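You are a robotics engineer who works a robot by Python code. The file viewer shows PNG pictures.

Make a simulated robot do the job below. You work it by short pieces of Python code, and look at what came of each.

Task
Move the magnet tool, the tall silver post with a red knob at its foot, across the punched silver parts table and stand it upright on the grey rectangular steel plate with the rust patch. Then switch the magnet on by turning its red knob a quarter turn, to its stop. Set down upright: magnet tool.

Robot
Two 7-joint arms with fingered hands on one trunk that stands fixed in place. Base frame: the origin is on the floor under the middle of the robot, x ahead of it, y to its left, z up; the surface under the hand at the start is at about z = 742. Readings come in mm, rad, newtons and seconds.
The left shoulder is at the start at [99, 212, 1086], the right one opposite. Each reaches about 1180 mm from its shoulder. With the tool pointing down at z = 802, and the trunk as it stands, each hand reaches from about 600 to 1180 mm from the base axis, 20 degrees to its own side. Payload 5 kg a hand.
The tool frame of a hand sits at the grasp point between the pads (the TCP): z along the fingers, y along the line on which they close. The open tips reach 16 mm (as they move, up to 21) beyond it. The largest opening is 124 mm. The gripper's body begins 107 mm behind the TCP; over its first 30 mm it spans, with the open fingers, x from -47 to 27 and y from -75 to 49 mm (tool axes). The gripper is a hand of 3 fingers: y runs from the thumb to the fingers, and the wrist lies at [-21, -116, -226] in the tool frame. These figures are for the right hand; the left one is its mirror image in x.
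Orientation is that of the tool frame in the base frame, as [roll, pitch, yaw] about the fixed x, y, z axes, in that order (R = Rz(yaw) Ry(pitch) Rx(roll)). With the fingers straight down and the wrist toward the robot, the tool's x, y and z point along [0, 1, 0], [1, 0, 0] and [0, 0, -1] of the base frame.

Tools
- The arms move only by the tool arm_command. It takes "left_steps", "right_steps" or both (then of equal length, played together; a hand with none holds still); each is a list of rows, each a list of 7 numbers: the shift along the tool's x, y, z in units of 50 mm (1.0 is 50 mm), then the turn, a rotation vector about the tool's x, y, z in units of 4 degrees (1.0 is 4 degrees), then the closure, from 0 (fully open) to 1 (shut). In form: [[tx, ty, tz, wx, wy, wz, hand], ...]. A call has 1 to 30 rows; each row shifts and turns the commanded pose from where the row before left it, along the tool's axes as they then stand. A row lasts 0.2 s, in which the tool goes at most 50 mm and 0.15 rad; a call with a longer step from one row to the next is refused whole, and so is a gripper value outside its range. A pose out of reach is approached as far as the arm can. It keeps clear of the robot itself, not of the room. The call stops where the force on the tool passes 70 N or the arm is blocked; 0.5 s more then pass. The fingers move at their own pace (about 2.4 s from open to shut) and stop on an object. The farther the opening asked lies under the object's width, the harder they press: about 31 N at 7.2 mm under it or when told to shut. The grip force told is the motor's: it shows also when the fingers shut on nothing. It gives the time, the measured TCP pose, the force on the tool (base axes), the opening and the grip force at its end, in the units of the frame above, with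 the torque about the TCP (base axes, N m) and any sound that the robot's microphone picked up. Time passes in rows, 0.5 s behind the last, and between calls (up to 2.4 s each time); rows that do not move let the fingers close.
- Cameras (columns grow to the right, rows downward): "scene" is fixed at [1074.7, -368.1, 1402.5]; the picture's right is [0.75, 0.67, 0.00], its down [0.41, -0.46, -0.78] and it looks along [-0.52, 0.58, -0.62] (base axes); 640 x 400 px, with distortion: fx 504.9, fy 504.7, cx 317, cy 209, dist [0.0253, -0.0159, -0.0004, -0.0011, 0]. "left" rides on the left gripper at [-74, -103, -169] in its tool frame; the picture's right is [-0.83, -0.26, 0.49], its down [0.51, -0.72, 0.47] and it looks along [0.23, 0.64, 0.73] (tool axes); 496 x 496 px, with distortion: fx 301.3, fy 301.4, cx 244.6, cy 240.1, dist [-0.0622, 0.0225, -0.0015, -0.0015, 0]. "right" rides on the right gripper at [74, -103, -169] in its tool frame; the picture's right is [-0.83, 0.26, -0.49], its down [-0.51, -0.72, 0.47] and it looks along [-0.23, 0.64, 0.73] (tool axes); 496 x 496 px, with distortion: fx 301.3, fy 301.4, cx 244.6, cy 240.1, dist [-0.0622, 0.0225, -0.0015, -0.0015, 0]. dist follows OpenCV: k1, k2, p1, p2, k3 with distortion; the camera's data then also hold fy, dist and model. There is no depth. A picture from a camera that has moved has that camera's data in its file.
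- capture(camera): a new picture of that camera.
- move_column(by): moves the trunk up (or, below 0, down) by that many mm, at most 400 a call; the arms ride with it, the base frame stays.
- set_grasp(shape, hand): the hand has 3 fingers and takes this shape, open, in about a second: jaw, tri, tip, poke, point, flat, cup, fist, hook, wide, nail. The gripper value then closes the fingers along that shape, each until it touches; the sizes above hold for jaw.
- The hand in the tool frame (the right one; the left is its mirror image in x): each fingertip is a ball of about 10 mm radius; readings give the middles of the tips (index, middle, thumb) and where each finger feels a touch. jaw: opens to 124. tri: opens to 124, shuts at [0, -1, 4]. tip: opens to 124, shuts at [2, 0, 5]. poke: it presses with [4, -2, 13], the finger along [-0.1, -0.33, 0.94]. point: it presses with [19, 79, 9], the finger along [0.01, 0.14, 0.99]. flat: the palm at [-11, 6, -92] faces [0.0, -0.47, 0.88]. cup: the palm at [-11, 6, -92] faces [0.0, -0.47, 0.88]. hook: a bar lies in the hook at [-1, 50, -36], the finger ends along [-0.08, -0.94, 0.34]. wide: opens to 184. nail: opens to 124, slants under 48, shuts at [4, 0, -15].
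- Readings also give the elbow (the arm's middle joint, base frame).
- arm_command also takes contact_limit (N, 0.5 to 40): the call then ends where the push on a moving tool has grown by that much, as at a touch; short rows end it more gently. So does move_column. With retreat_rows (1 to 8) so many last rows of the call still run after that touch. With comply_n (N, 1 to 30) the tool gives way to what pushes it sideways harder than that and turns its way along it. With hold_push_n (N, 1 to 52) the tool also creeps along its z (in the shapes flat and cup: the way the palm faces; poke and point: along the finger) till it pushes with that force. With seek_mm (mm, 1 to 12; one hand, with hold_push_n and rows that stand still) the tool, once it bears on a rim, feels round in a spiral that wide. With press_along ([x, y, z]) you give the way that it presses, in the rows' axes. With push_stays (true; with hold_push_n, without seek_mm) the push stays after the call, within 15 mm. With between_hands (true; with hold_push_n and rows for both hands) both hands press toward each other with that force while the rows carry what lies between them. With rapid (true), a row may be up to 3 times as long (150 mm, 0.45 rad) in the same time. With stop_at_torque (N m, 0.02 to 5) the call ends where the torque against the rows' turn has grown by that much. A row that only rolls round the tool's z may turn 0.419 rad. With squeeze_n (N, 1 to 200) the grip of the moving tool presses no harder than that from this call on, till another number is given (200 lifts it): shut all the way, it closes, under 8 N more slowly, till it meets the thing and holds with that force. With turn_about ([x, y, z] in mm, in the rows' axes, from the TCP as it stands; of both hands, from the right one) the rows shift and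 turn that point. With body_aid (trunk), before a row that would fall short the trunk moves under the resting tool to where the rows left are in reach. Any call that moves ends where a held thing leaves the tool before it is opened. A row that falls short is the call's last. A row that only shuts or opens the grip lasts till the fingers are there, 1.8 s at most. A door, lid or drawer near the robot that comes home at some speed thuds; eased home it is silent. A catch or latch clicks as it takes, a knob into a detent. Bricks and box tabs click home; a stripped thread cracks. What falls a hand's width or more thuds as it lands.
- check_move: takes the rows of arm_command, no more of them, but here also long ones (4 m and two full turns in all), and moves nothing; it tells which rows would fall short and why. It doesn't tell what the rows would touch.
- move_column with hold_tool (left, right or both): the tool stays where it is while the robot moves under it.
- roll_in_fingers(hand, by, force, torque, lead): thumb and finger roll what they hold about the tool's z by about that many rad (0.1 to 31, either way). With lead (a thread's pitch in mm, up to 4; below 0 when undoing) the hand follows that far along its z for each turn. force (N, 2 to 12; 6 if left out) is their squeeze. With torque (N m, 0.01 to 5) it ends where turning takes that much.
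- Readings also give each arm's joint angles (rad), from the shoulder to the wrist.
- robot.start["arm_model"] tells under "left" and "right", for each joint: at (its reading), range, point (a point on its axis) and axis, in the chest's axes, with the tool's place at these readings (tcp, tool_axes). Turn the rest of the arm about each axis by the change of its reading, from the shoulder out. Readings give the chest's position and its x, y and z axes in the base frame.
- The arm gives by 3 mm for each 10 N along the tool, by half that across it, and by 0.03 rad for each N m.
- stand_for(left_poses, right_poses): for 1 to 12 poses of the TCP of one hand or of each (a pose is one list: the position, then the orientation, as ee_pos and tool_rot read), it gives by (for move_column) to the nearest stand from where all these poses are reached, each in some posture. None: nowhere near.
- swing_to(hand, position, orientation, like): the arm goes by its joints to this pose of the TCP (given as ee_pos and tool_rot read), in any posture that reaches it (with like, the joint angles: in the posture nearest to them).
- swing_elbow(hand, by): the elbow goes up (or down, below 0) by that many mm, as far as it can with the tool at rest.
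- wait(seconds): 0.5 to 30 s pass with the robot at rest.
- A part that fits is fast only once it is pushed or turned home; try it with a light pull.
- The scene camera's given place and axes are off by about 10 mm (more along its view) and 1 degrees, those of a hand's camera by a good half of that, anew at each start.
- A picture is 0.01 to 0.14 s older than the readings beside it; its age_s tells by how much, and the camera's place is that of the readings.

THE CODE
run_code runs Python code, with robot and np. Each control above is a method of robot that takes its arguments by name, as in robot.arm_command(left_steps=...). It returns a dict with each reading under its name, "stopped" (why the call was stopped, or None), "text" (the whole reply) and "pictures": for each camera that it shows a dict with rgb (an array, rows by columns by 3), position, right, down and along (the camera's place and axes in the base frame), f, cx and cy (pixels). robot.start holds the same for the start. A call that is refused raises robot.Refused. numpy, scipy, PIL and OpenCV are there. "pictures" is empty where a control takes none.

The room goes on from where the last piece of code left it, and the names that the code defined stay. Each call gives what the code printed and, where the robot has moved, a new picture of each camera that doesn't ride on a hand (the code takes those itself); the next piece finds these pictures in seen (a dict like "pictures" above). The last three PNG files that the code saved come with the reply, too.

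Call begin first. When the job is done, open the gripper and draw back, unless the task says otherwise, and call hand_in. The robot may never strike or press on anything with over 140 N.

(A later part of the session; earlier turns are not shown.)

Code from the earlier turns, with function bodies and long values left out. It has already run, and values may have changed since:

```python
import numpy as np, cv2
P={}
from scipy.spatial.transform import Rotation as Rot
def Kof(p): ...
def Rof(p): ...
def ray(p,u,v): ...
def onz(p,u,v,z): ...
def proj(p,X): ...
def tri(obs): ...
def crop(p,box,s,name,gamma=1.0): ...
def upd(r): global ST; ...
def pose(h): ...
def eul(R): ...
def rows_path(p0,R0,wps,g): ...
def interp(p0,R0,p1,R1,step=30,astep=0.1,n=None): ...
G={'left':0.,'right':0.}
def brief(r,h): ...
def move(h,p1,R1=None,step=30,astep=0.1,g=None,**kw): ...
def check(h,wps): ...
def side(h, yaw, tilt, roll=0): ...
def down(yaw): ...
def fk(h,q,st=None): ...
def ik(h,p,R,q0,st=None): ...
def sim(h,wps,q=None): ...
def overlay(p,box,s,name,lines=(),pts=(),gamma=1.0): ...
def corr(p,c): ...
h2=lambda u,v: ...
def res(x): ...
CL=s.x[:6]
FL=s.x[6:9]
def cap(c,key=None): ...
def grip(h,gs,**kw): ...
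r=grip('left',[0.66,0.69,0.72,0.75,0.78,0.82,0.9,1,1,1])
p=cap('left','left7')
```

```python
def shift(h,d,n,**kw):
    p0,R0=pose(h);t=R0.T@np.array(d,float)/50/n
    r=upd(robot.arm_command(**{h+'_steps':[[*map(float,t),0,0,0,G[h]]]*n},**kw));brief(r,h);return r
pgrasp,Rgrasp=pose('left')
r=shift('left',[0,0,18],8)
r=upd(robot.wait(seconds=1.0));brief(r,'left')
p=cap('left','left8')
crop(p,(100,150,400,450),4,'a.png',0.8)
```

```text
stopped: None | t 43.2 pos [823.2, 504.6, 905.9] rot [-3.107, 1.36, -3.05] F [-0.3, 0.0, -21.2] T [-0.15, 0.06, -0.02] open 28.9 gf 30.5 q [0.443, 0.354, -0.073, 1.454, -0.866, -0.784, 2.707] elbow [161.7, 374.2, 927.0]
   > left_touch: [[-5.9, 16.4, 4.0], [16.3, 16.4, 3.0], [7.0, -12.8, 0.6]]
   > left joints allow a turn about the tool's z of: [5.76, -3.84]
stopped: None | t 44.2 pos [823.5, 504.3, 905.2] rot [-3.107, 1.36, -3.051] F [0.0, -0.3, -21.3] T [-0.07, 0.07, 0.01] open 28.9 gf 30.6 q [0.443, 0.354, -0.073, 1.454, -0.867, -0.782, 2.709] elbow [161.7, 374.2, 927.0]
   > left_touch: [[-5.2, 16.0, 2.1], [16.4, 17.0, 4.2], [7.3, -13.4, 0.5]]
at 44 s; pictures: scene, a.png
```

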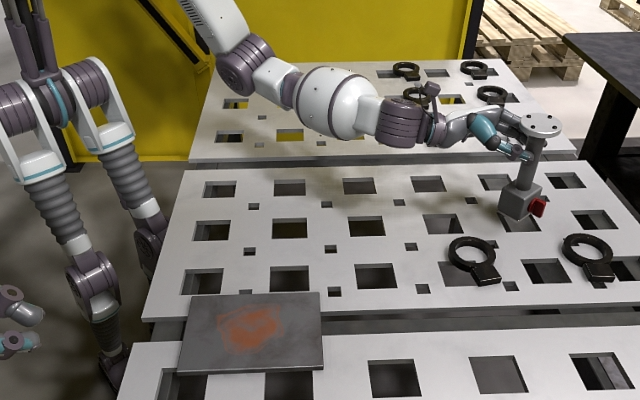

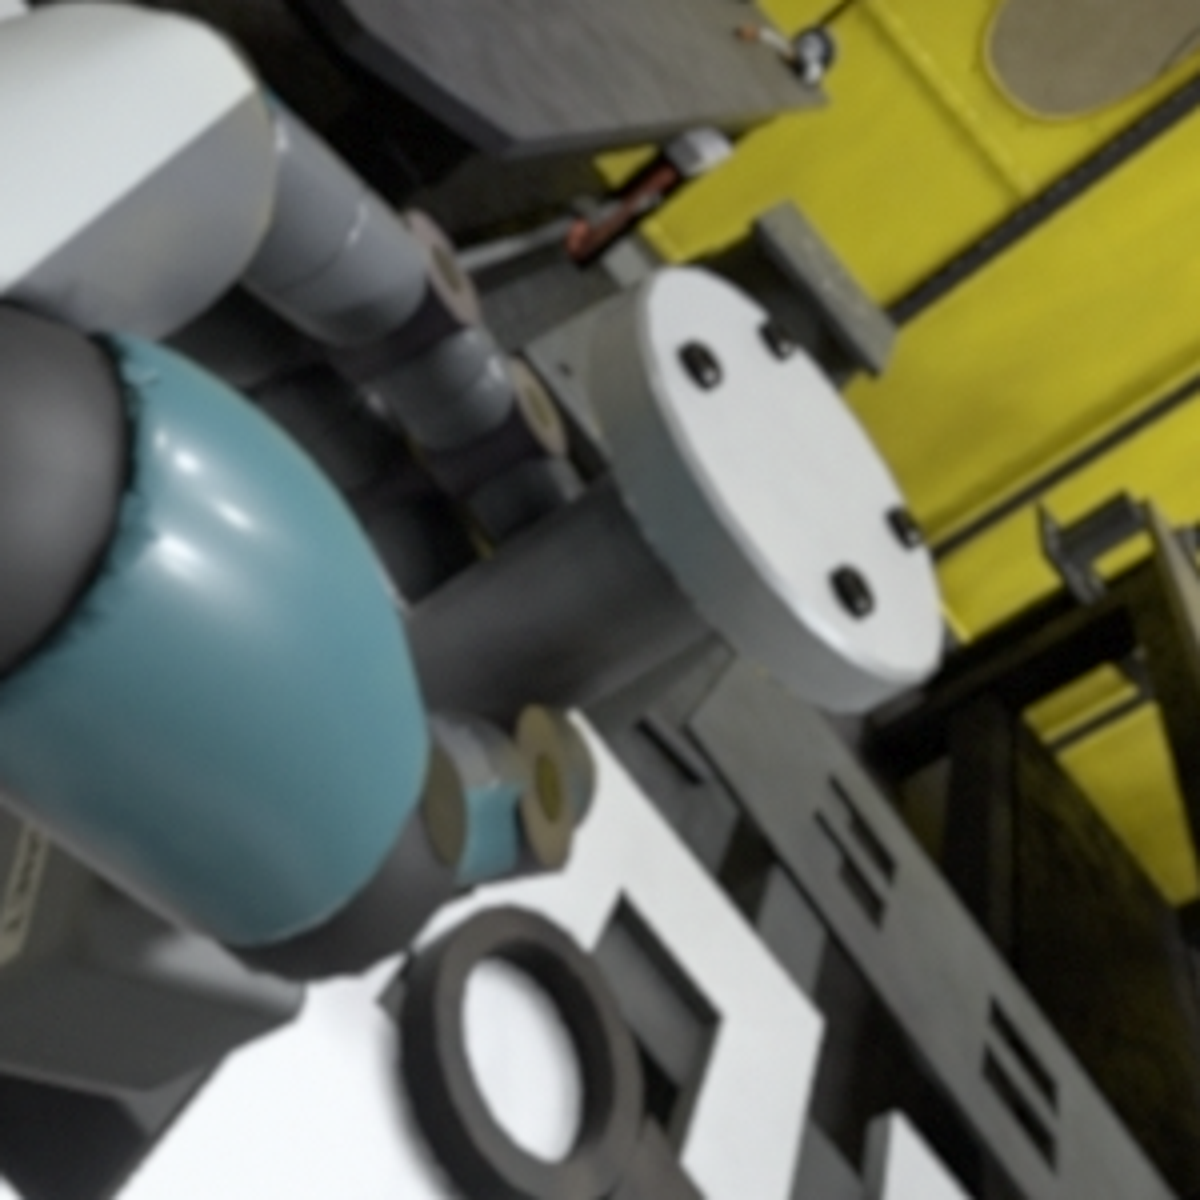

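```python
def bolts(p,box=(240,190,370,330),th=70):
    g=cv2.cvtColor(p['rgb'],cv2.COLOR_RGB2GRAY)
    return g[box[1]:box[3],box[0]:box[2]].astype(np.float32)
def slip(pa,pb,box=(268,232,322,308)):
    a=cv2.cvtColor(pa['rgb'],cv2.COLOR_RGB2GRAY).astype(np.float32);b=cv2.cvtColor(pb['rgb'],cv2.COLOR_RGB2GRAY).astype(np.float32)
    out=[]
    for (u,v) in [(275,241),(313,297)]:
        t=cv2.resize(a[v-10:v+11,u-7:u+8],None,fx=4,fy=4,interpolation=cv2.INTER_CUBIC)
        w=cv2.resize(b[v-30:v+31,u-27:u+28],None,fx=4,fy=4,interpolation=cv2.INTER_CUBIC)
        m=cv2.matchTemplate(w,t,cv2.TM_CCOEFF_NORMED);_,mx,_,l=cv2.minMaxLoc(m);out.append((l[0]/4-20,l[1]/4-20,round(mx,2)))
    return out
r=upd(robot.wait(seconds=4.0));brief(r,'left')
p=cap('left','left9');print(slip(P['left8'],p))
crop(p,(100,150,400,450),4,'a.png',0.8)
```

```text
stopped: None | t 48.2 pos [823.7, 505.4, 905.2] rot [-3.107, 1.36, -3.051] F [-0.1, 0.5, -20.5] T [-0.07, 0.06, 0.01] open 28.9 gf 31.1 q [0.443, 0.354, -0.073, 1.452, -0.867, -0.782, 2.709] elbow [161.7, 374.2, 927.0]
   > left_touch: [[-5.9, 16.0, 1.7], [15.8, 17.5, 3.5], [7.2, -12.7, 0.1]]
[(0.0, 0.0, 1.0), (0.0, 0.0, 1.0)]
at 48 s; pictures: scene, a.png
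```

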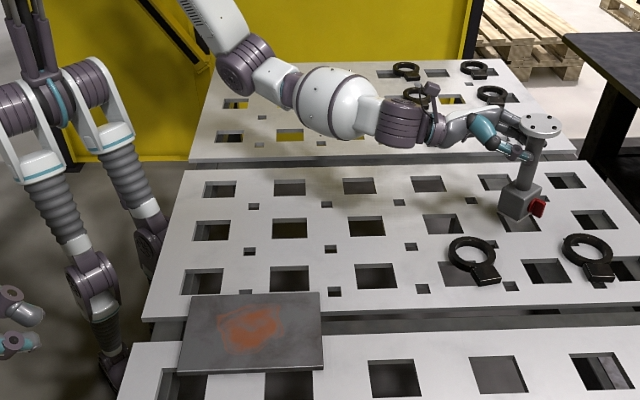

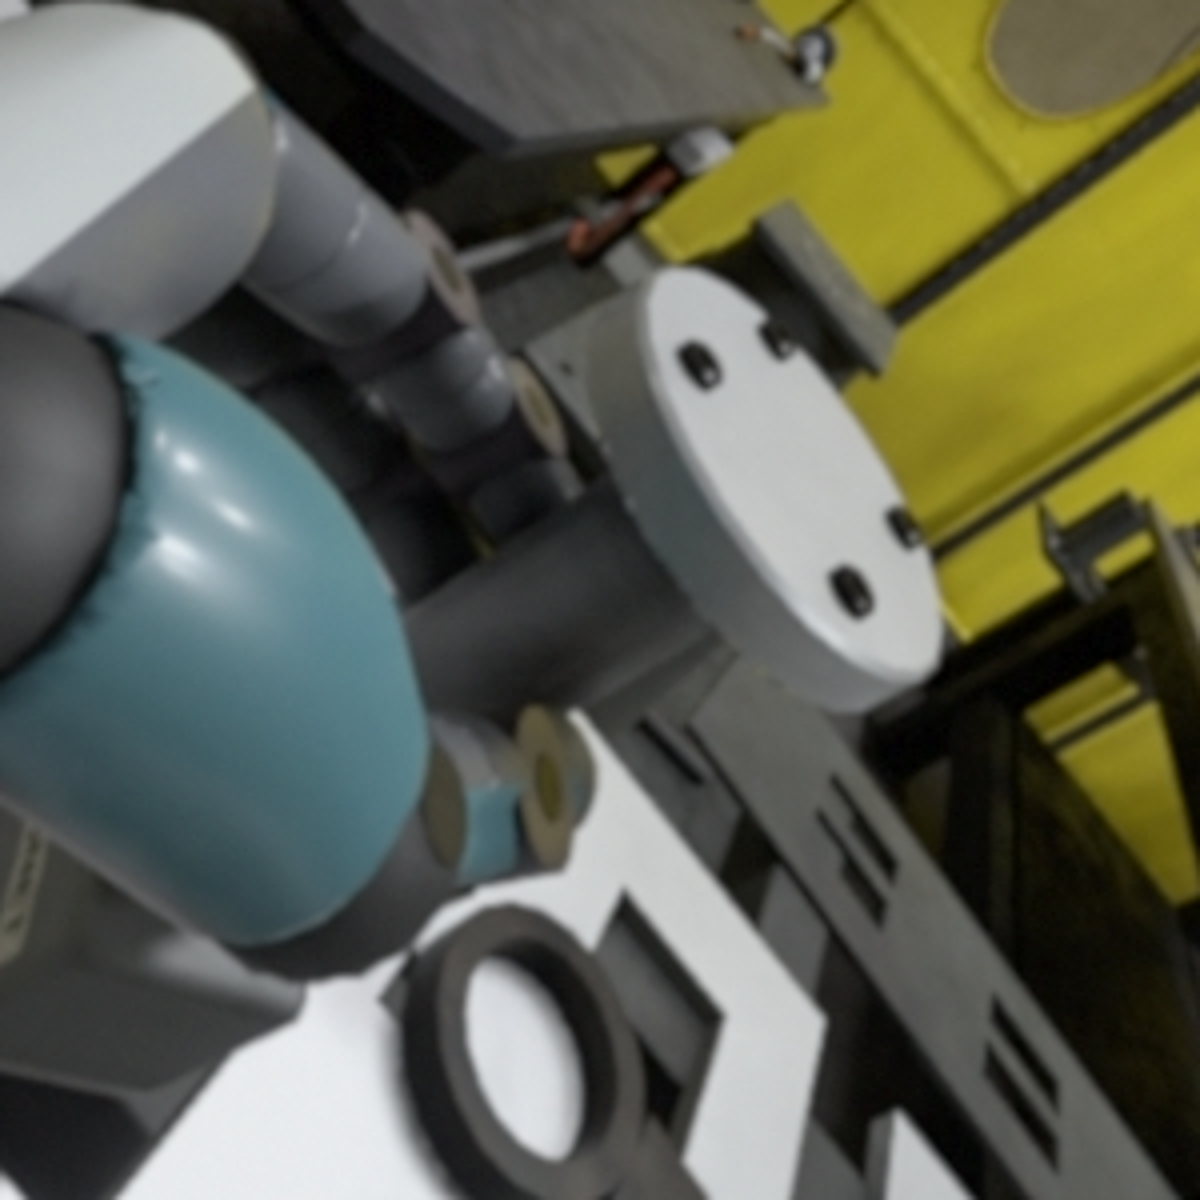

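```python
def Rz(d): return Rot.from_euler('z',d,degrees=True).as_matrix()
def smooth(h,p1,R1=None,n=25,**kw):
    p0,R0=pose(h);p1=np.array(p1,float)
    if R1 is None:R1=R0
    rv=Rot.from_matrix(R0.T@R1).as_rotvec()
    ss=0.5-0.5*np.cos(np.pi*np.arange(1,n+1)/n)
    rows=rows_path(p0,R0,[(p0+(p1-p0)*s,R0@Rot.from_rotvec(rv*s).as_matrix()) for s in ss],G[h])
    r=upd(robot.arm_command(**{h+'_steps':rows},**kw));brief(r,h);return r
check('left',[([823,505,945],Rgrasp),([735,220,945],Rz(-50)@Rgrasp),([655,-45,945],Rz(-90)@Rgrasp),([655,-45,895],Rz(-90)@Rgrasp)])
r=smooth('left',[823,505,947],Rgrasp,n=10)
r=smooth('left',[735,220,947],Rz(-50)@Rgrasp,n=30)
p=cap('left','left10');print(slip(P['left8'],p))
s=cap('scene','scene2');u=proj(s,[735,220,860])[0].astype(int)
crop(s,(u[0]-70,u[1]-80,u[0]+70,u[1]+60),8,'a.png',0.8)
```

```text
every row is in reach
left fingertips at the last pose, as now bent (base frame): [[675.0, -49.0, 899.0], [677.0, -44.0, 877.0], [633.0, -45.0, 886.0]]
stopped: None | t 51.1 pos [820.6, 505.7, 947.9] rot [3.141, 1.371, -3.083] F [0.5, 0.2, -21.0] T [-0.09, 0.03, -0.03] open 28.9 gf 30.8 q [0.445, 0.372, -0.065, 1.536, -0.803, -0.826, 2.628] elbow [163.5, 381.0, 930.5]
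   > left_touch: [[-6.5, 16.6, 1.7], [15.3, 16.4, 3.3], [7.5, -12.7, 1.7]]
   > left joints allow a turn about the tool's z of: [4.189, -3.84]
stopped: None | t 58.3 pos [733.0, 220.3, 947.2] rot [-3.14, 1.361, 2.321] F [-0.1, 0.9, -20.8] T [-0.03, 0.15, -0.04] open 28.4 gf 30.7 q [0.316, 0.67, -0.424, 1.841, -0.332, -0.396, 2.443] elbow [93.9, 497.6, 978.0]
   > left_touch: [[-5.8, 15.7, 1.9], [15.9, 17.0, 4.2], [8.5, -12.3, 0.7]]
   > left joints allow a turn about the tool's z of: [5.76, -3.142]
[(-7.0, 2.25, 0.98), (-7.75, 2.25, 0.98)]
at 58 s; pictures: scene, a.png
```

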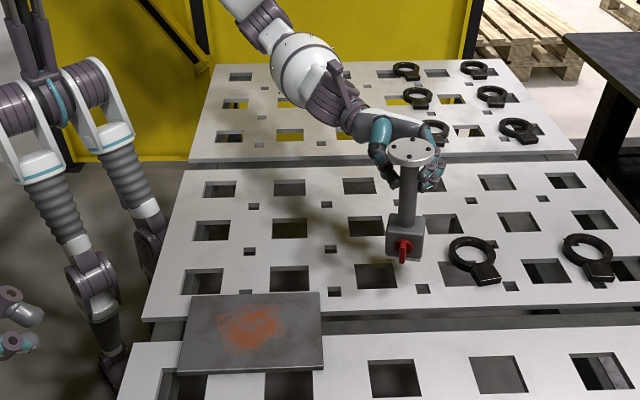

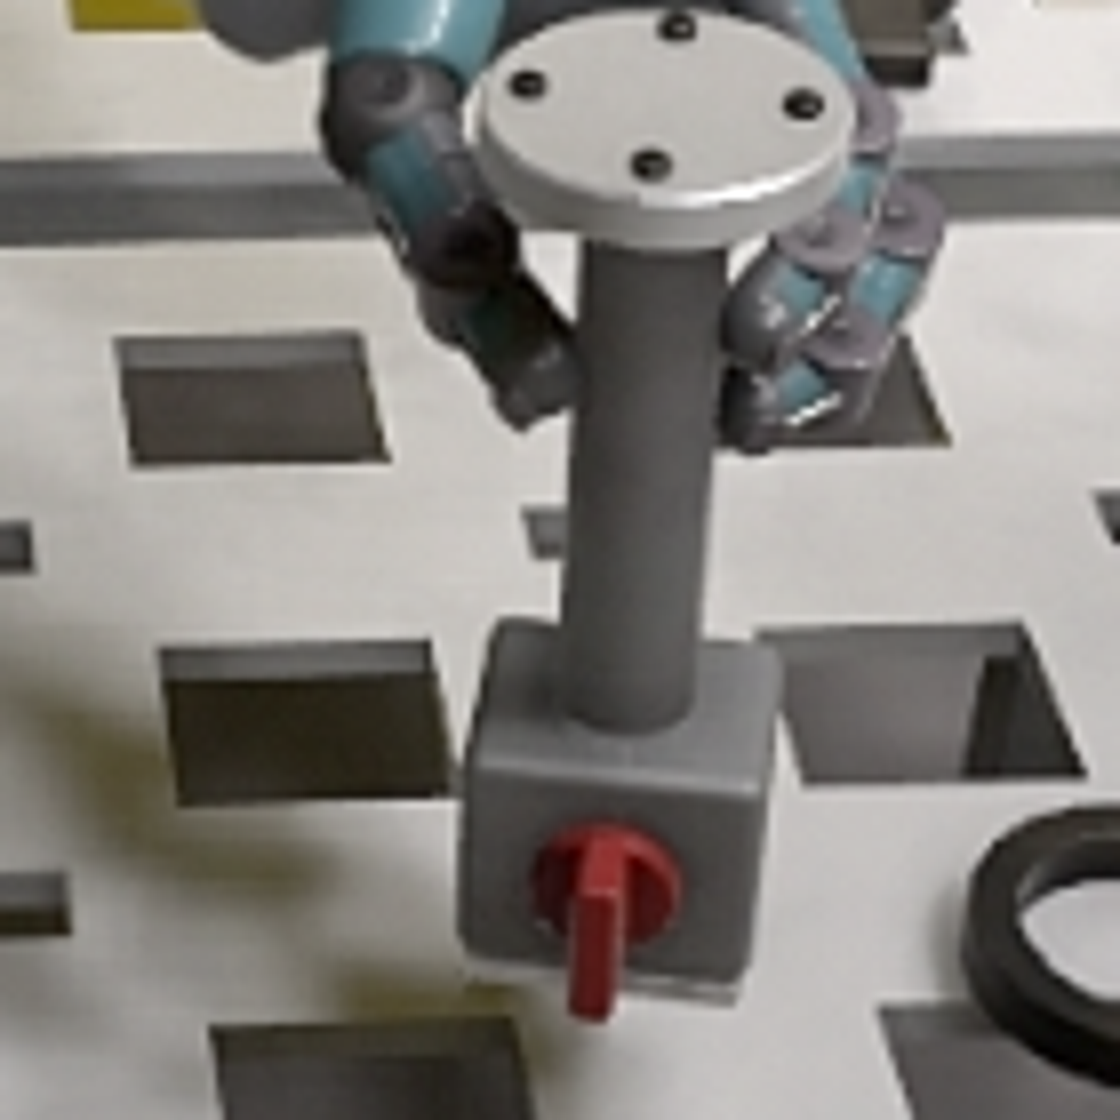

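```python
r=smooth('left',[653,-50,937],Rz(-90)@Rgrasp,n=30)
p=cap('left','left11');print(slip(P['left8'],p))
s=cap('scene','scene3');u=proj(s,[655,-50,850])[0].astype(int)
crop(s,(u[0]-110,u[1]-100,u[0]+110,u[1]+110),5,'a.png',0.8)
crop(p,(0,100,400,496),3,'b.png',0.8)
```

```text
stopped: None | t 64.8 pos [654.1, -51.4, 937.1] rot [-3.137, 1.361, 1.63] F [1.8, -1.4, -20.5] T [0.02, 0.13, 0.02] open 28.2 gf 31.2 q [0.77, 0.707, -1.091, 1.773, -0.024, -0.08, 2.288] elbow [242.2, 500.3, 1034.9]
   > left_touch: [[-6.5, 16.1, 2.3], [15.2, 17.1, 4.9], [8.0, -11.9, 1.2]]
   > left joints allow a turn about the tool's z of: [6.283, -3.316]
[(-10.5, 3.75, 0.95), (-11.5, 3.5, 0.93)]
at 65 s; pictures: scene, a.png, b.png
```

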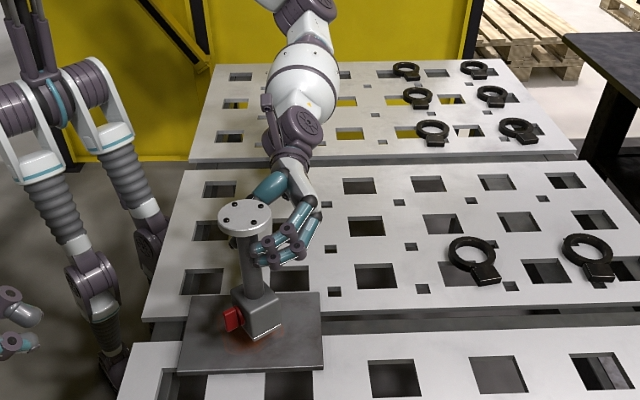

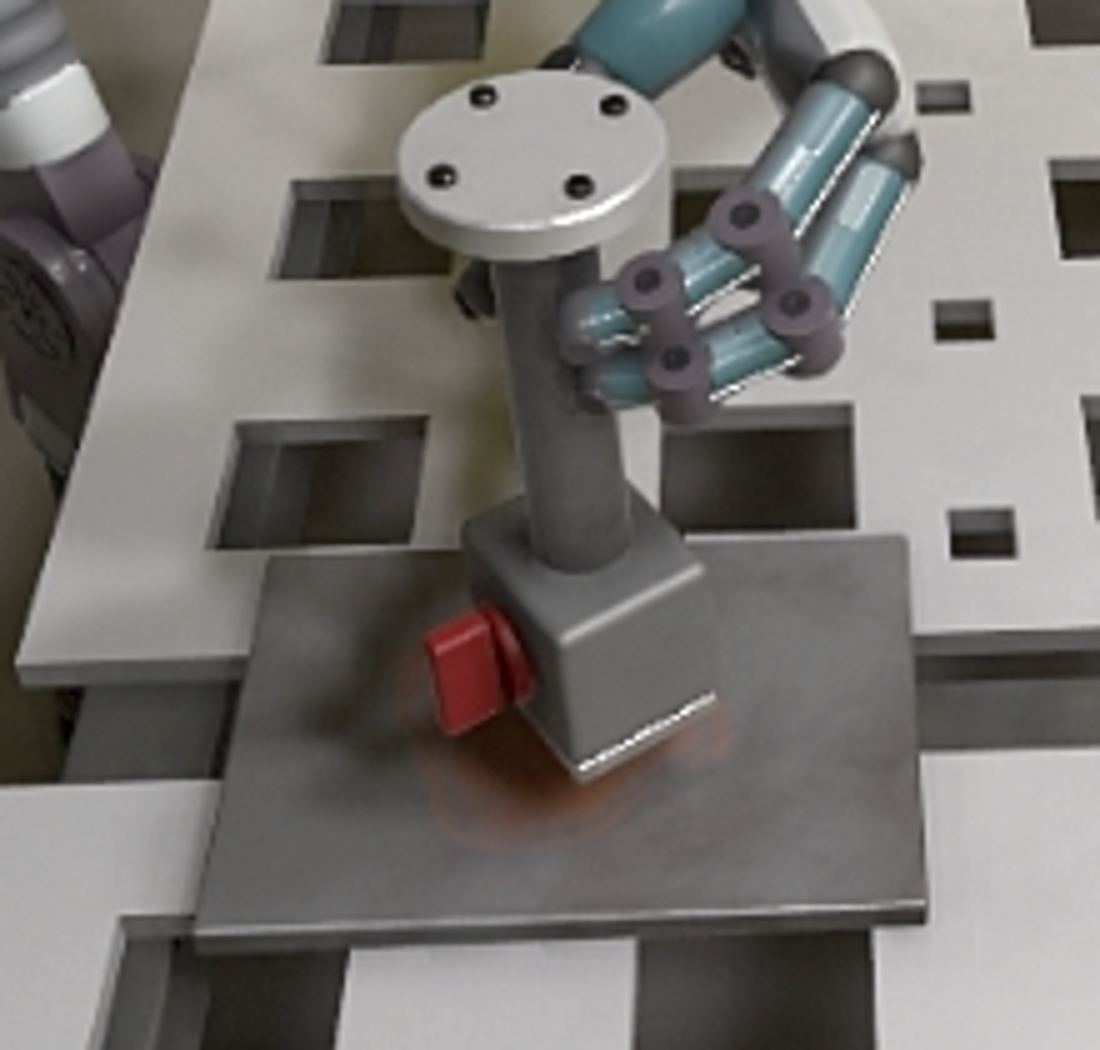

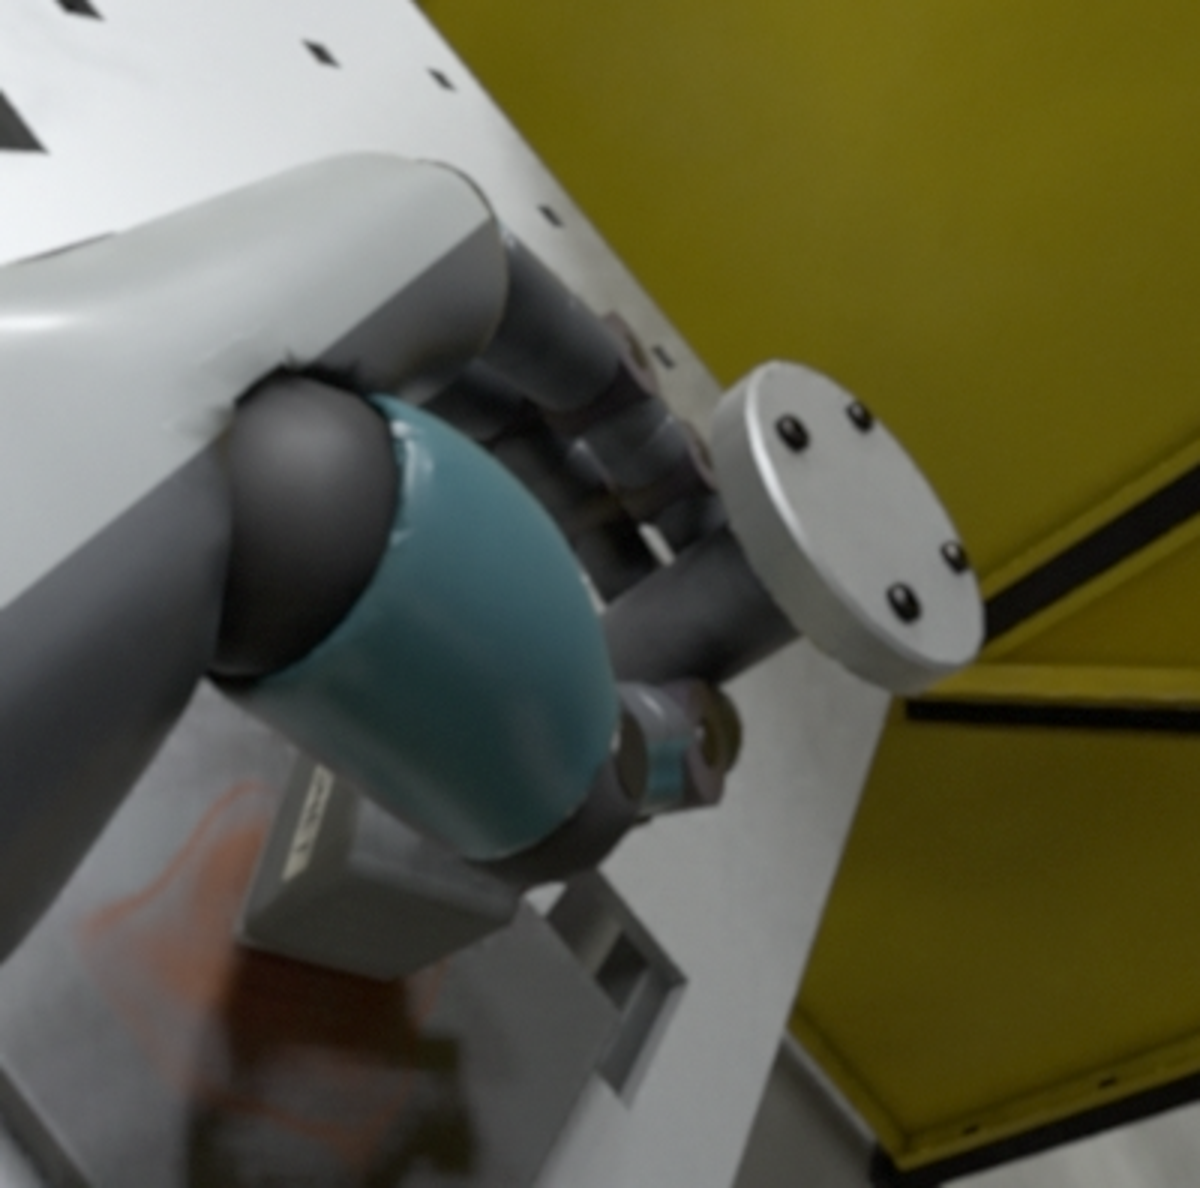

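```python
r=shift('left',[0,0,-14],7,contact_limit=8)
if not r['stopped']:
    r=shift('left',[0,0,-26],26,contact_limit=8)
r=upd(robot.wait(seconds=0.6));brief(r,'left')
```

```text
stopped: None | t 66.6 pos [655.1, -51.7, 923.7] rot [-3.137, 1.361, 1.63] F [-1.1, 0.1, -21.4] T [0.05, 0.13, 0.02] open 28.2 gf 31.0 q [0.752, 0.695, -1.082, 1.745, -0.031, -0.058, 2.276] elbow [238.9, 494.1, 1032.3]
   > left_touch: [[-6.1, 15.6, 2.2], [15.7, 17.4, 4.3], [7.8, -11.8, 1.0]]
   > left joints allow a turn about the tool's z of: [6.283, -3.316]
stopped: stopped in row 12 (left hand): the force on the tool changed by as much as was asked; the commanded pose now lies on the row's line, as far along as the tool got | t 69.6 pos [654.2, -50.3, 913.8] rot [3.133, 1.361, 1.615] F [1.5, -1.6, -13.5] T [0.02, 0.03, 0.02] open 28.2 gf 30.6 q [0.738, 0.686, -1.073, 1.73, -0.035, -0.044, 2.264] elbow [235.2, 493.2, 1027.2]
   > left_touch: [[-6.6, 15.3, 1.8], [15.6, 17.3, 4.9], [7.3, -11.9, 1.2]]
   > left joints allow a turn about the tool's z of: [6.283, -3.316]
   > stopped in row 12 (left hand): the force on the tool changed by as much as was asked; the commanded pose now lies on the row's line, as far along as the tool got
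stopped: None | t 70.2 pos [654.0, -50.5, 914.0] rot [3.133, 1.361, 1.615] F [0.4, -1.6, -13.0] T [0.04, 0.05, -0.05] open 28.2 gf 30.8 q [0.738, 0.686, -1.073, 1.731, -0.033, -0.044, 2.265] elbow [235.2, 493.2, 1027.2]
   > left_touch: [[-6.4, 15.1, 1.9], [16.0, 17.5, 4.0], [6.8, -13.2, 1.0]]
at 70 s; pictures: scene
```

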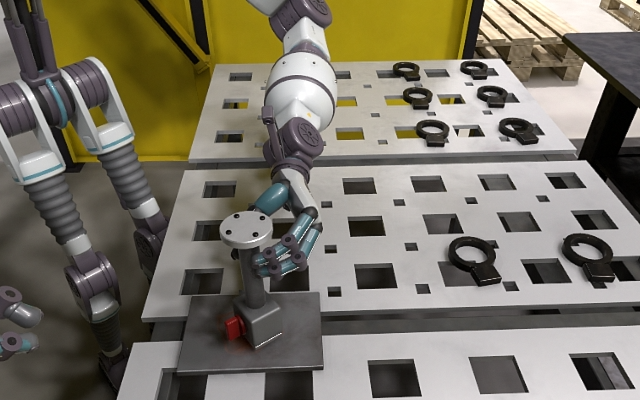

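```python
for i in range(8):
    r=shift('left',[0,0,-1.5],2)
    r=upd(robot.wait(seconds=0.5));print('  F',r['left_force'],r['left_torque'])
    if r['left_force'][2]>-1.5: break
s=cap('scene','scene4');u=proj(s,[655,-50,850])[0].astype(int)
crop(s,(u[0]-110,u[1]-100,u[0]+110,u[1]+110),5,'a.png',0.8)
```

```text
stopped: None | t 70.9 pos [652.9, -51.9, 916.6] rot [3.125, 1.361, 1.607] F [1.8, -1.3, -10.0] T [0.07, 0.0, -0.01] open 28.2 gf 31.0 q [0.735, 0.684, -1.07, 1.731, -0.035, -0.044, 2.262] elbow [233.6, 489.8, 1025.6]
   > left_touch: [[-6.9, 15.9, 2.3], [15.7, 17.0, 4.3], [6.9, -13.0, 0.4]]
   > left joints allow a turn about the tool's z of: [6.283, -3.316]
  F [1.1, -0.8, -9.6] [0.07, 0.01, -0.03]
stopped: None | t 72.0 pos [653.4, -49.7, 915.2] rot [3.124, 1.362, 1.607] F [2.9, -2.2, -7.7] T [0.05, 0.03, -0.03] open 28.2 gf 30.9 q [0.735, 0.684, -1.07, 1.728, -0.035, -0.04, 2.262] elbow [236.2, 490.1, 1027.3]
   > left_touch: [[-6.9, 16.6, 1.4], [16.2, 17.0, 4.2], [7.4, -12.3, 1.1]]
   > left joints allow a turn about the tool's z of: [6.283, -3.316]
  F [1.3, -1.7, -6.7] [0.04, -0.03, 0.0]
stopped: None | t 73.1 pos [654.3, -50.7, 914.3] rot [3.115, 1.364, 1.597] F [1.4, -2.1, -5.7] T [0.05, -0.02, -0.02] open 28.2 gf 31.6 q [0.735, 0.681, -1.07, 1.726, -0.035, -0.038, 2.26] elbow [232.6, 487.6, 1024.5]
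   > left_touch: [[-6.2, 15.6, 2.0], [15.6, 17.0, 5.3], [6.7, -12.1, 0.3]]
   > left joints allow a turn about the tool's z of: [6.283, -3.316]
  F [1.6, -1.6, -5.3] [0.09, 0.0, -0.03]
stopped: None | t 74.1 pos [654.0, -51.0, 914.1] rot [3.115, 1.364, 1.597] F [1.5, -2.1, -4.5] T [0.05, 0.0, 0.02] open 28.2 gf 31.1 q [0.733, 0.681, -1.068, 1.724, -0.035, -0.038, 2.258] elbow [231.4, 487.7, 1023.6]
   > left_touch: [[-7.5, 16.1, 2.2], [16.4, 16.5, 3.7], [7.5, -12.9, 1.8]]
   > left joints allow a turn about the tool's z of: [6.283, -3.316]
  F [2.5, -2.8, -4.9] [0.05, -0.02, 0.01]
stopped: None | t 75.1 pos [653.6, -52.8, 914.7] rot [3.104, 1.364, 1.586] F [3.2, -2.7, -2.4] T [0.1, 0.05, -0.04] open 28.1 gf 31.2 q [0.731, 0.677, -1.066, 1.723, -0.037, -0.037, 2.257] elbow [232.4, 486.3, 1024.5]
   > left_touch: [[-6.9, 16.7, 1.5], [15.6, 17.1, 3.6], [7.7, -12.4, 0.8]]
   > left joints allow a turn about the tool's z of: [6.283, -3.316]
  F [2.6, -1.8, -1.2] [0.05, -0.01, -0.02]
at 76 s; pictures: scene, a.png
```

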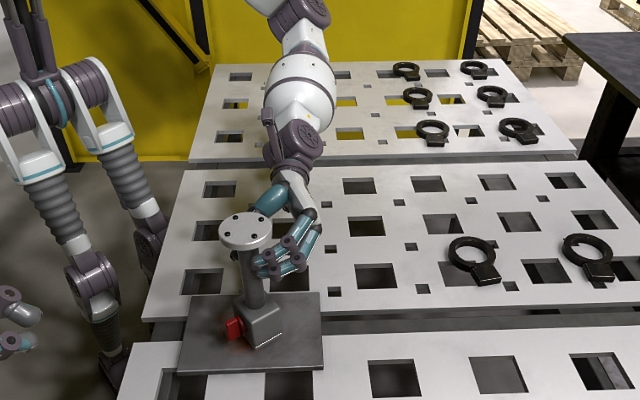

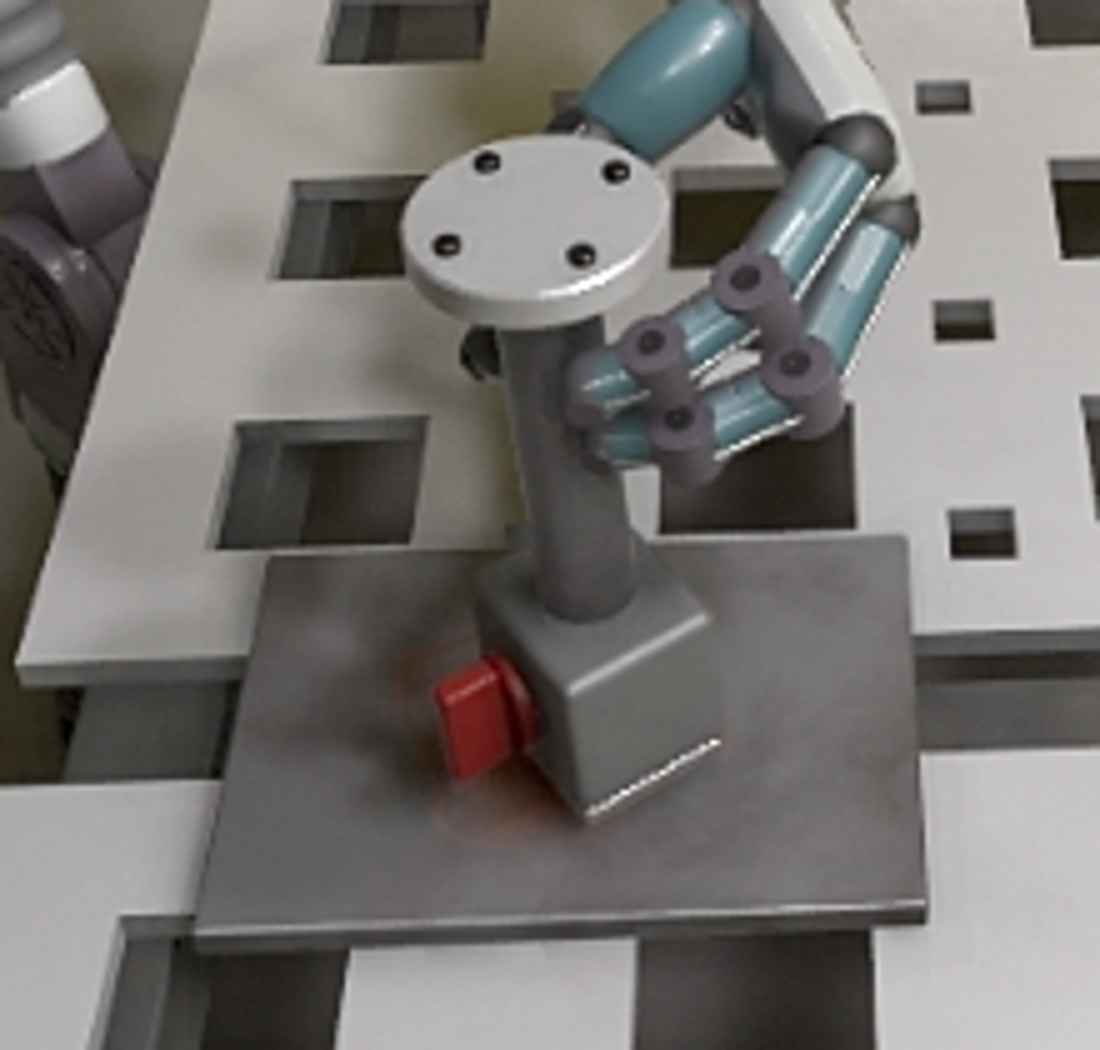

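```python
r=grip('left',[0.84,0.82,0.81,0.80,0.79,0.78,0.77,0.76,0.75,0.74,0.73,0.72,0.70,0.68,0.66,0.64,0.62,0.62])
s=cap('scene','scene5');u=proj(s,[655,-50,850])[0].astype(int)
crop(s,(u[0]-110,u[1]-100,u[0]+110,u[1]+110),5,'a.png',0.8)
p=cap('left','left12');crop(p,(0,100,400,496),3,'b.png',0.8)
```

```text
stopped: None | t 81.5 pos [655.5, -53.5, 914.7] rot [-3.141, 1.368, 1.628] F [0.4, -0.7, -1.1] T [0.0, -0.01, -0.03] open 49.2 gf 0.0 q [0.735, 0.677, -1.068, 1.721, -0.026, -0.04, 2.255] elbow [234.8, 488.3, 1024.2]
   > left joints allow a turn about the tool's z of: [6.283, -3.316]
[[-7.5, 33.5, 5.2], [15.2, 32.3, 4.6], [0.5, -34.2, 2.9]]
at 81 s; pictures: scene, a.png, b.png
```

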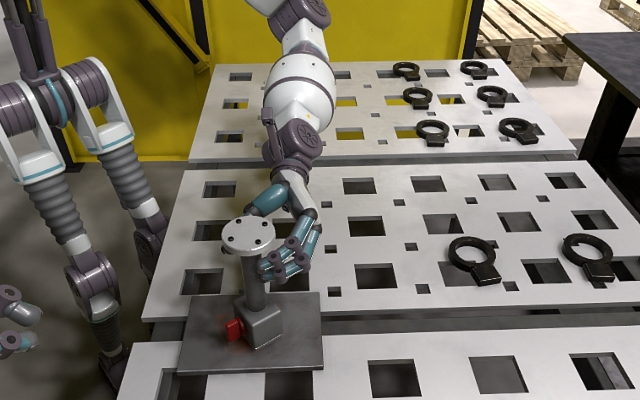

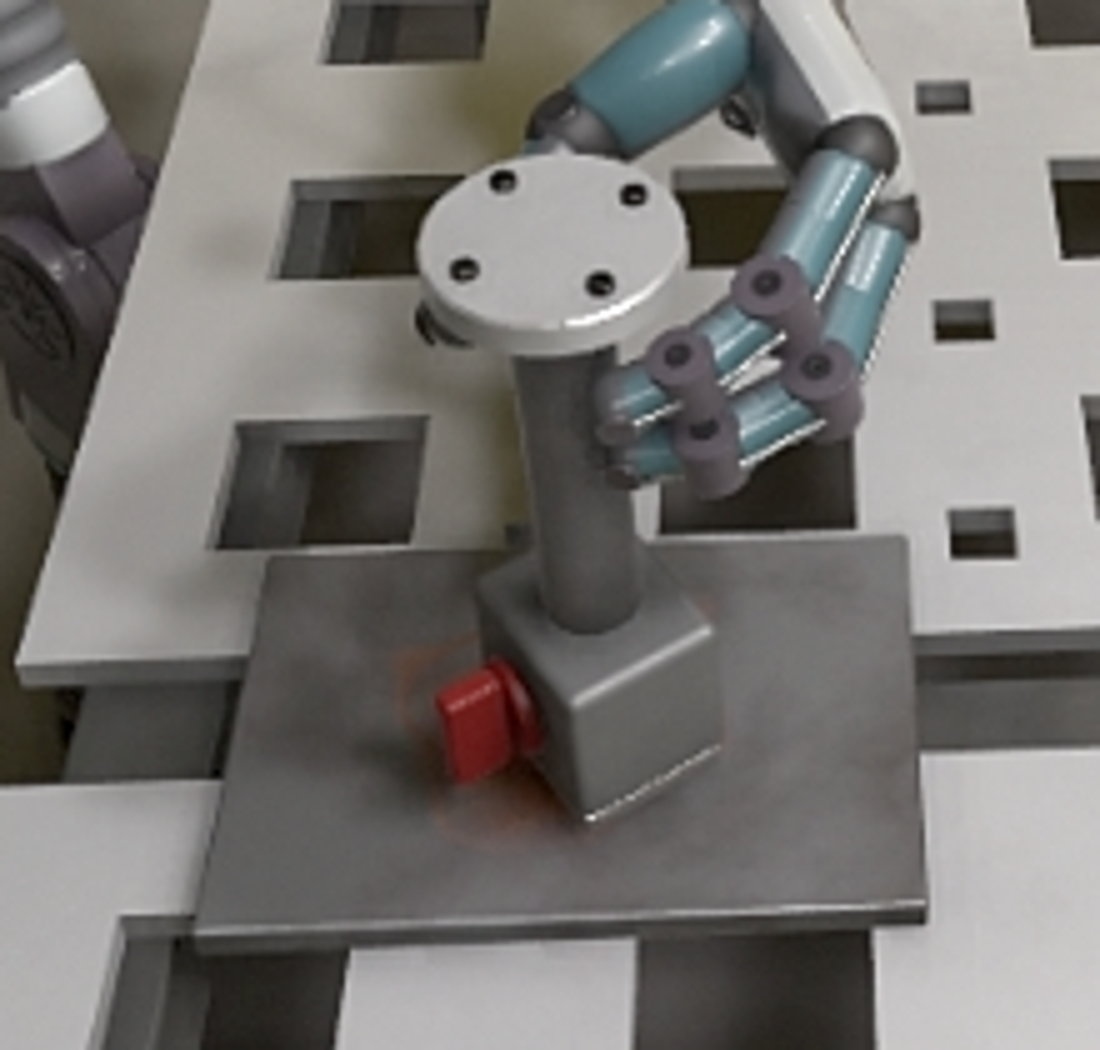

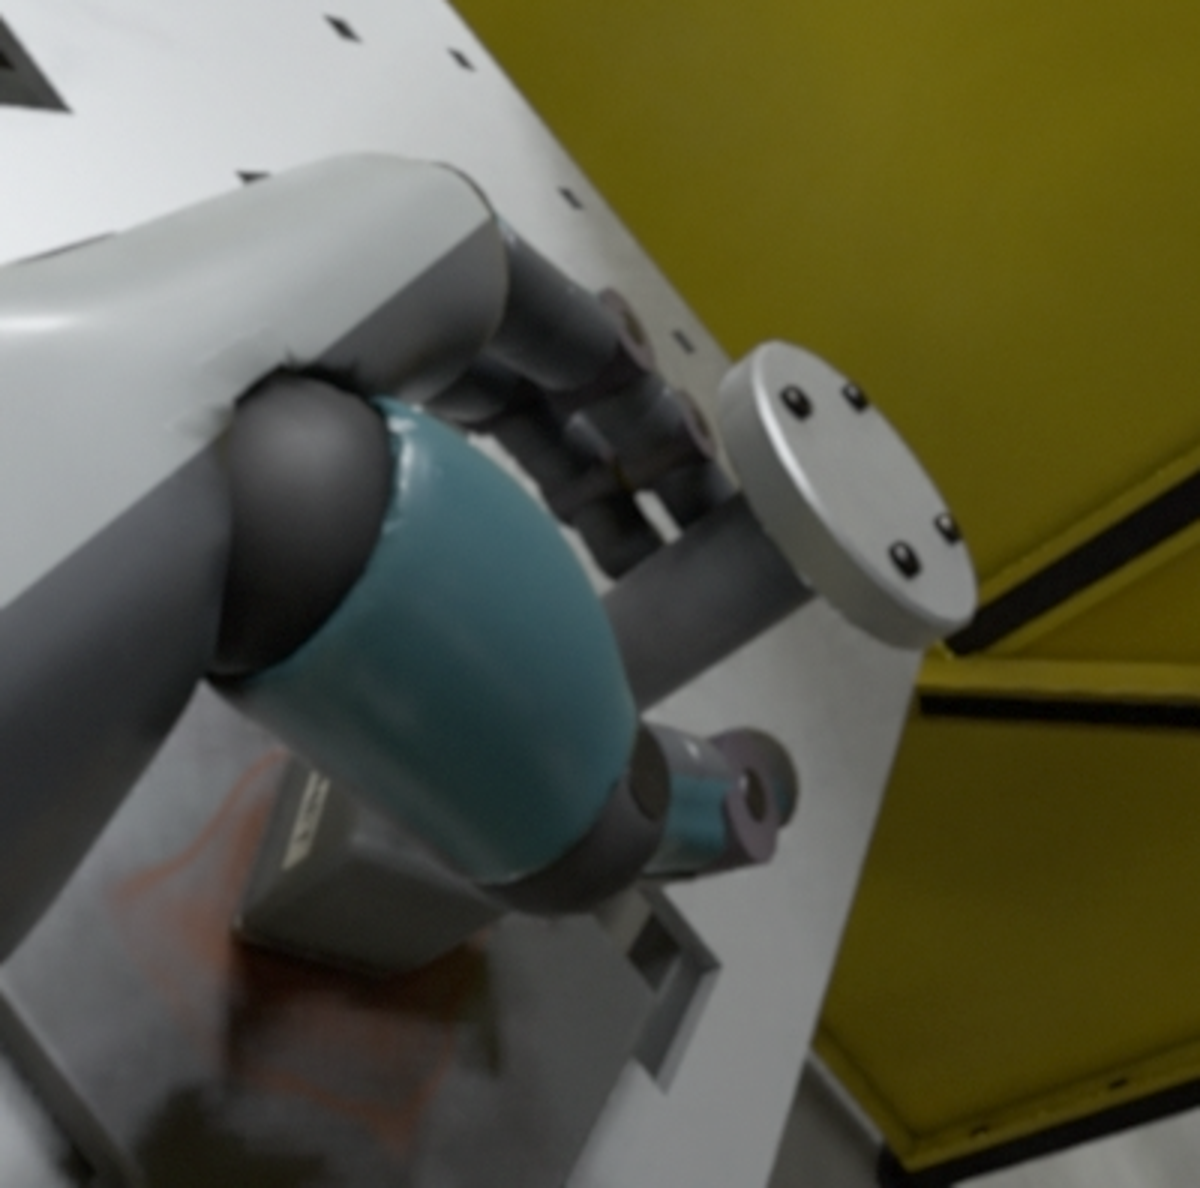

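```python
r=shift('left',[7,0,-6],5)
s=cap('scene','scene6');u=proj(s,[655,-50,850])[0].astype(int)
crop(s,(u[0]-110,u[1]-100,u[0]+110,u[1]+110),5,'a.png',0.8)
p=cap('left','left13');crop(p,(0,100,400,496),3,'b.png',0.8)
print(u)
```

```text
stopped: None | t 82.8 pos [660.6, -51.8, 900.0] rot [-3.141, 1.367, 1.627] F [-0.3, -0.8, 0.2] T [0.01, -0.02, 0.0] open 49.2 gf 0.0 q [0.73, 0.66, -1.066, 1.677, -0.028, -0.009, 2.244] elbow [235.0, 478.9, 1020.2]
   > left joints allow a turn about the tool's z of: [6.283, -3.316]
[248 285]
at 83 s; pictures: scene, a.png, b.png
```

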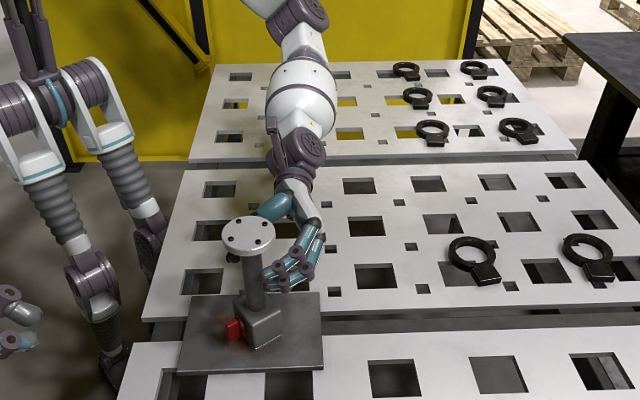

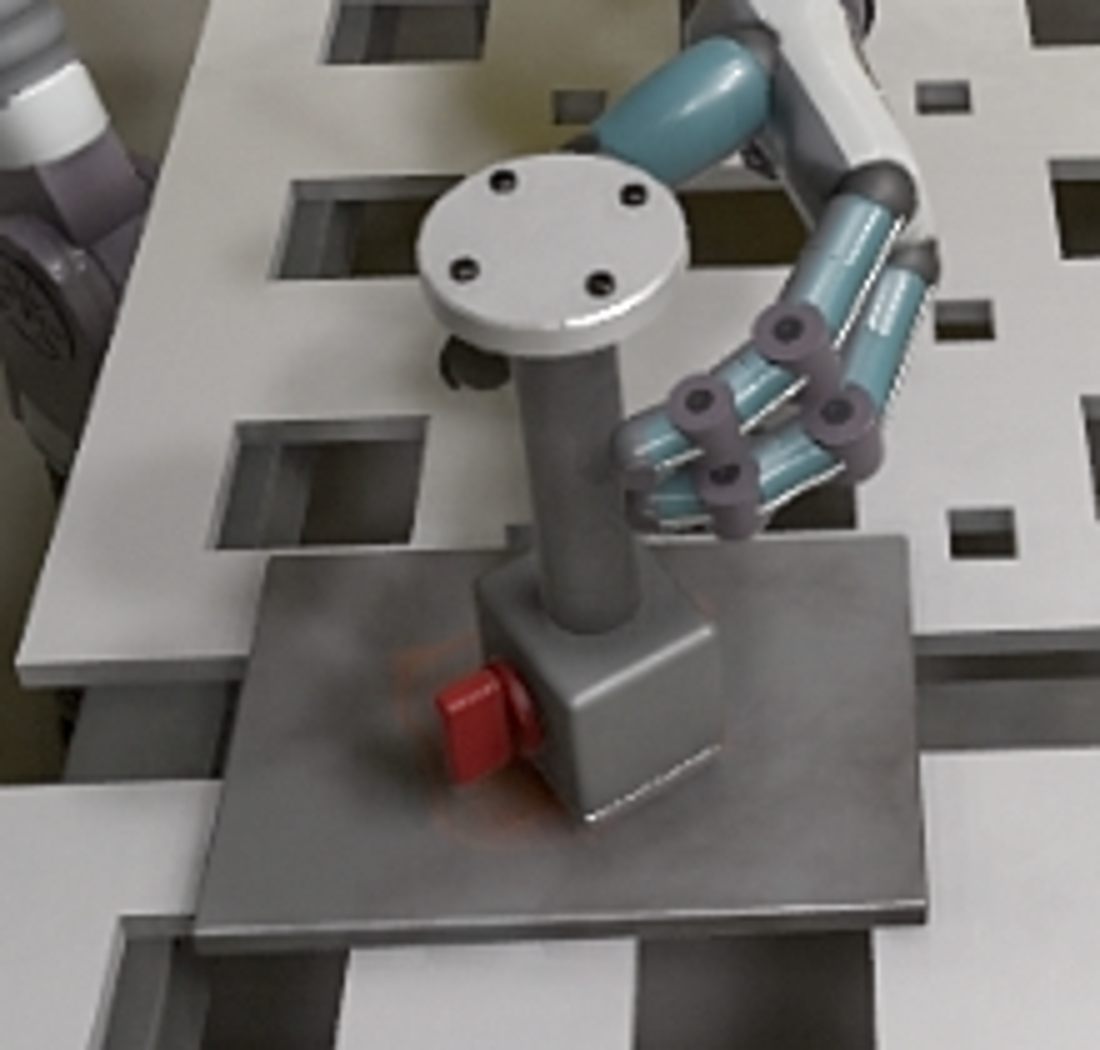

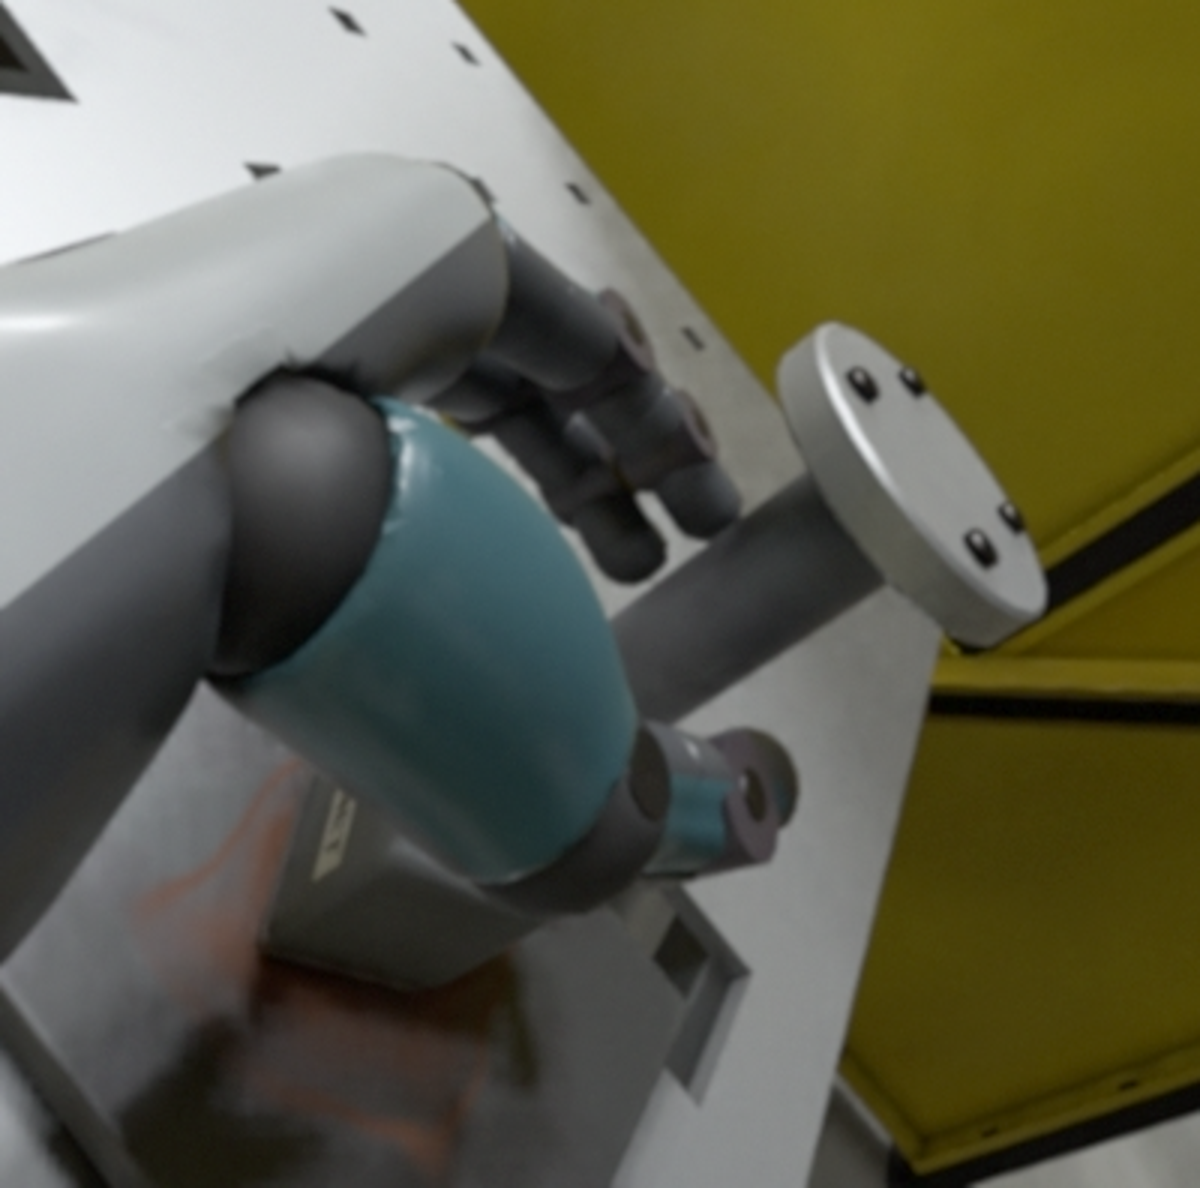

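```python
K0=np.array([661,-95,783.])
Rk=side('right',88,38)
def Rax(ax,d): return Rot.from_rotvec(np.array(ax,float)/np.linalg.norm(ax)*np.radians(d)).as_matrix()
ax=np.array([np.cos(np.radians(88)),np.sin(np.radians(88)),0])
w=[(K0-140*Rk[:,2],Rk),(K0,Rk),(K0,Rax(ax,55)@Rk)]
sim('right',w);check('right',w)
r=grip('right',[0.6,0.6])
r=smooth('right',K0-150*Rk[:,2],Rk,n=20)
p=cap('right','right2');crop(p,(0,0,496,496),2,'a.png',0.7)
```

```text
[ 657.15  -205.254  869.193] err 0.0 q [ 0.523  0.931 -0.666  1.729  1.459 -0.441  0.509] elbow [ 144. -582. 1076.] wrist [ 535. -392.  991.]
[661. -95. 783.] err 0.0 q [ 0.516  0.693 -0.728  1.619  1.156 -0.405  0.63 ] elbow [ 164. -499.  998.] wrist [ 539. -282.  905.]
[661. -95. 783.] err 0.0 q [ 0.833  0.578 -0.822  1.276  1.495 -1.22   0.996] elbow [ 285. -451. 1032.] wrist [ 688. -287.  948.]
every row is in reach
right fingertips at the last pose, as now bent (base frame): [[670.0, -90.0, 771.0], [678.0, -149.0, 801.0], [650.0, -92.0, 796.0]]
stopped: None | t 84.1 pos [661.9, -330.7, 1020.1] rot [-3.138, -0.868, 1.039] F [-1.1, 0.0, 0.3] T [0.0, -0.02, 0.0] open 49.3 gf 0.0 q [0.278, 1.101, -0.246, 2.059, 0.684, -0.67, 1.56] elbow [75.0, -632.8, 1135.8]
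   > right joints allow a turn about the tool's z of: [2.094, -6.283]
[[1.7, 33.8, 5.4], [-13.4, -3.3, -57.0], [-0.2, -36.2, 2.1]]
stopped: None | t 88.4 pos [656.4, -213.3, 876.2] rot [3.134, -0.906, 1.541] F [-0.5, -0.7, 0.6] T [0.03, 0.02, -0.01] open 49.5 gf 0.0 q [0.607, 1.002, -0.789, 1.737, 1.525, -0.367, 0.513] elbow [152.8, -602.0, 1102.6]
   > right joints allow a turn about the tool's z of: [0.0, 0.0]
at 88 s; pictures: scene, a.png
```

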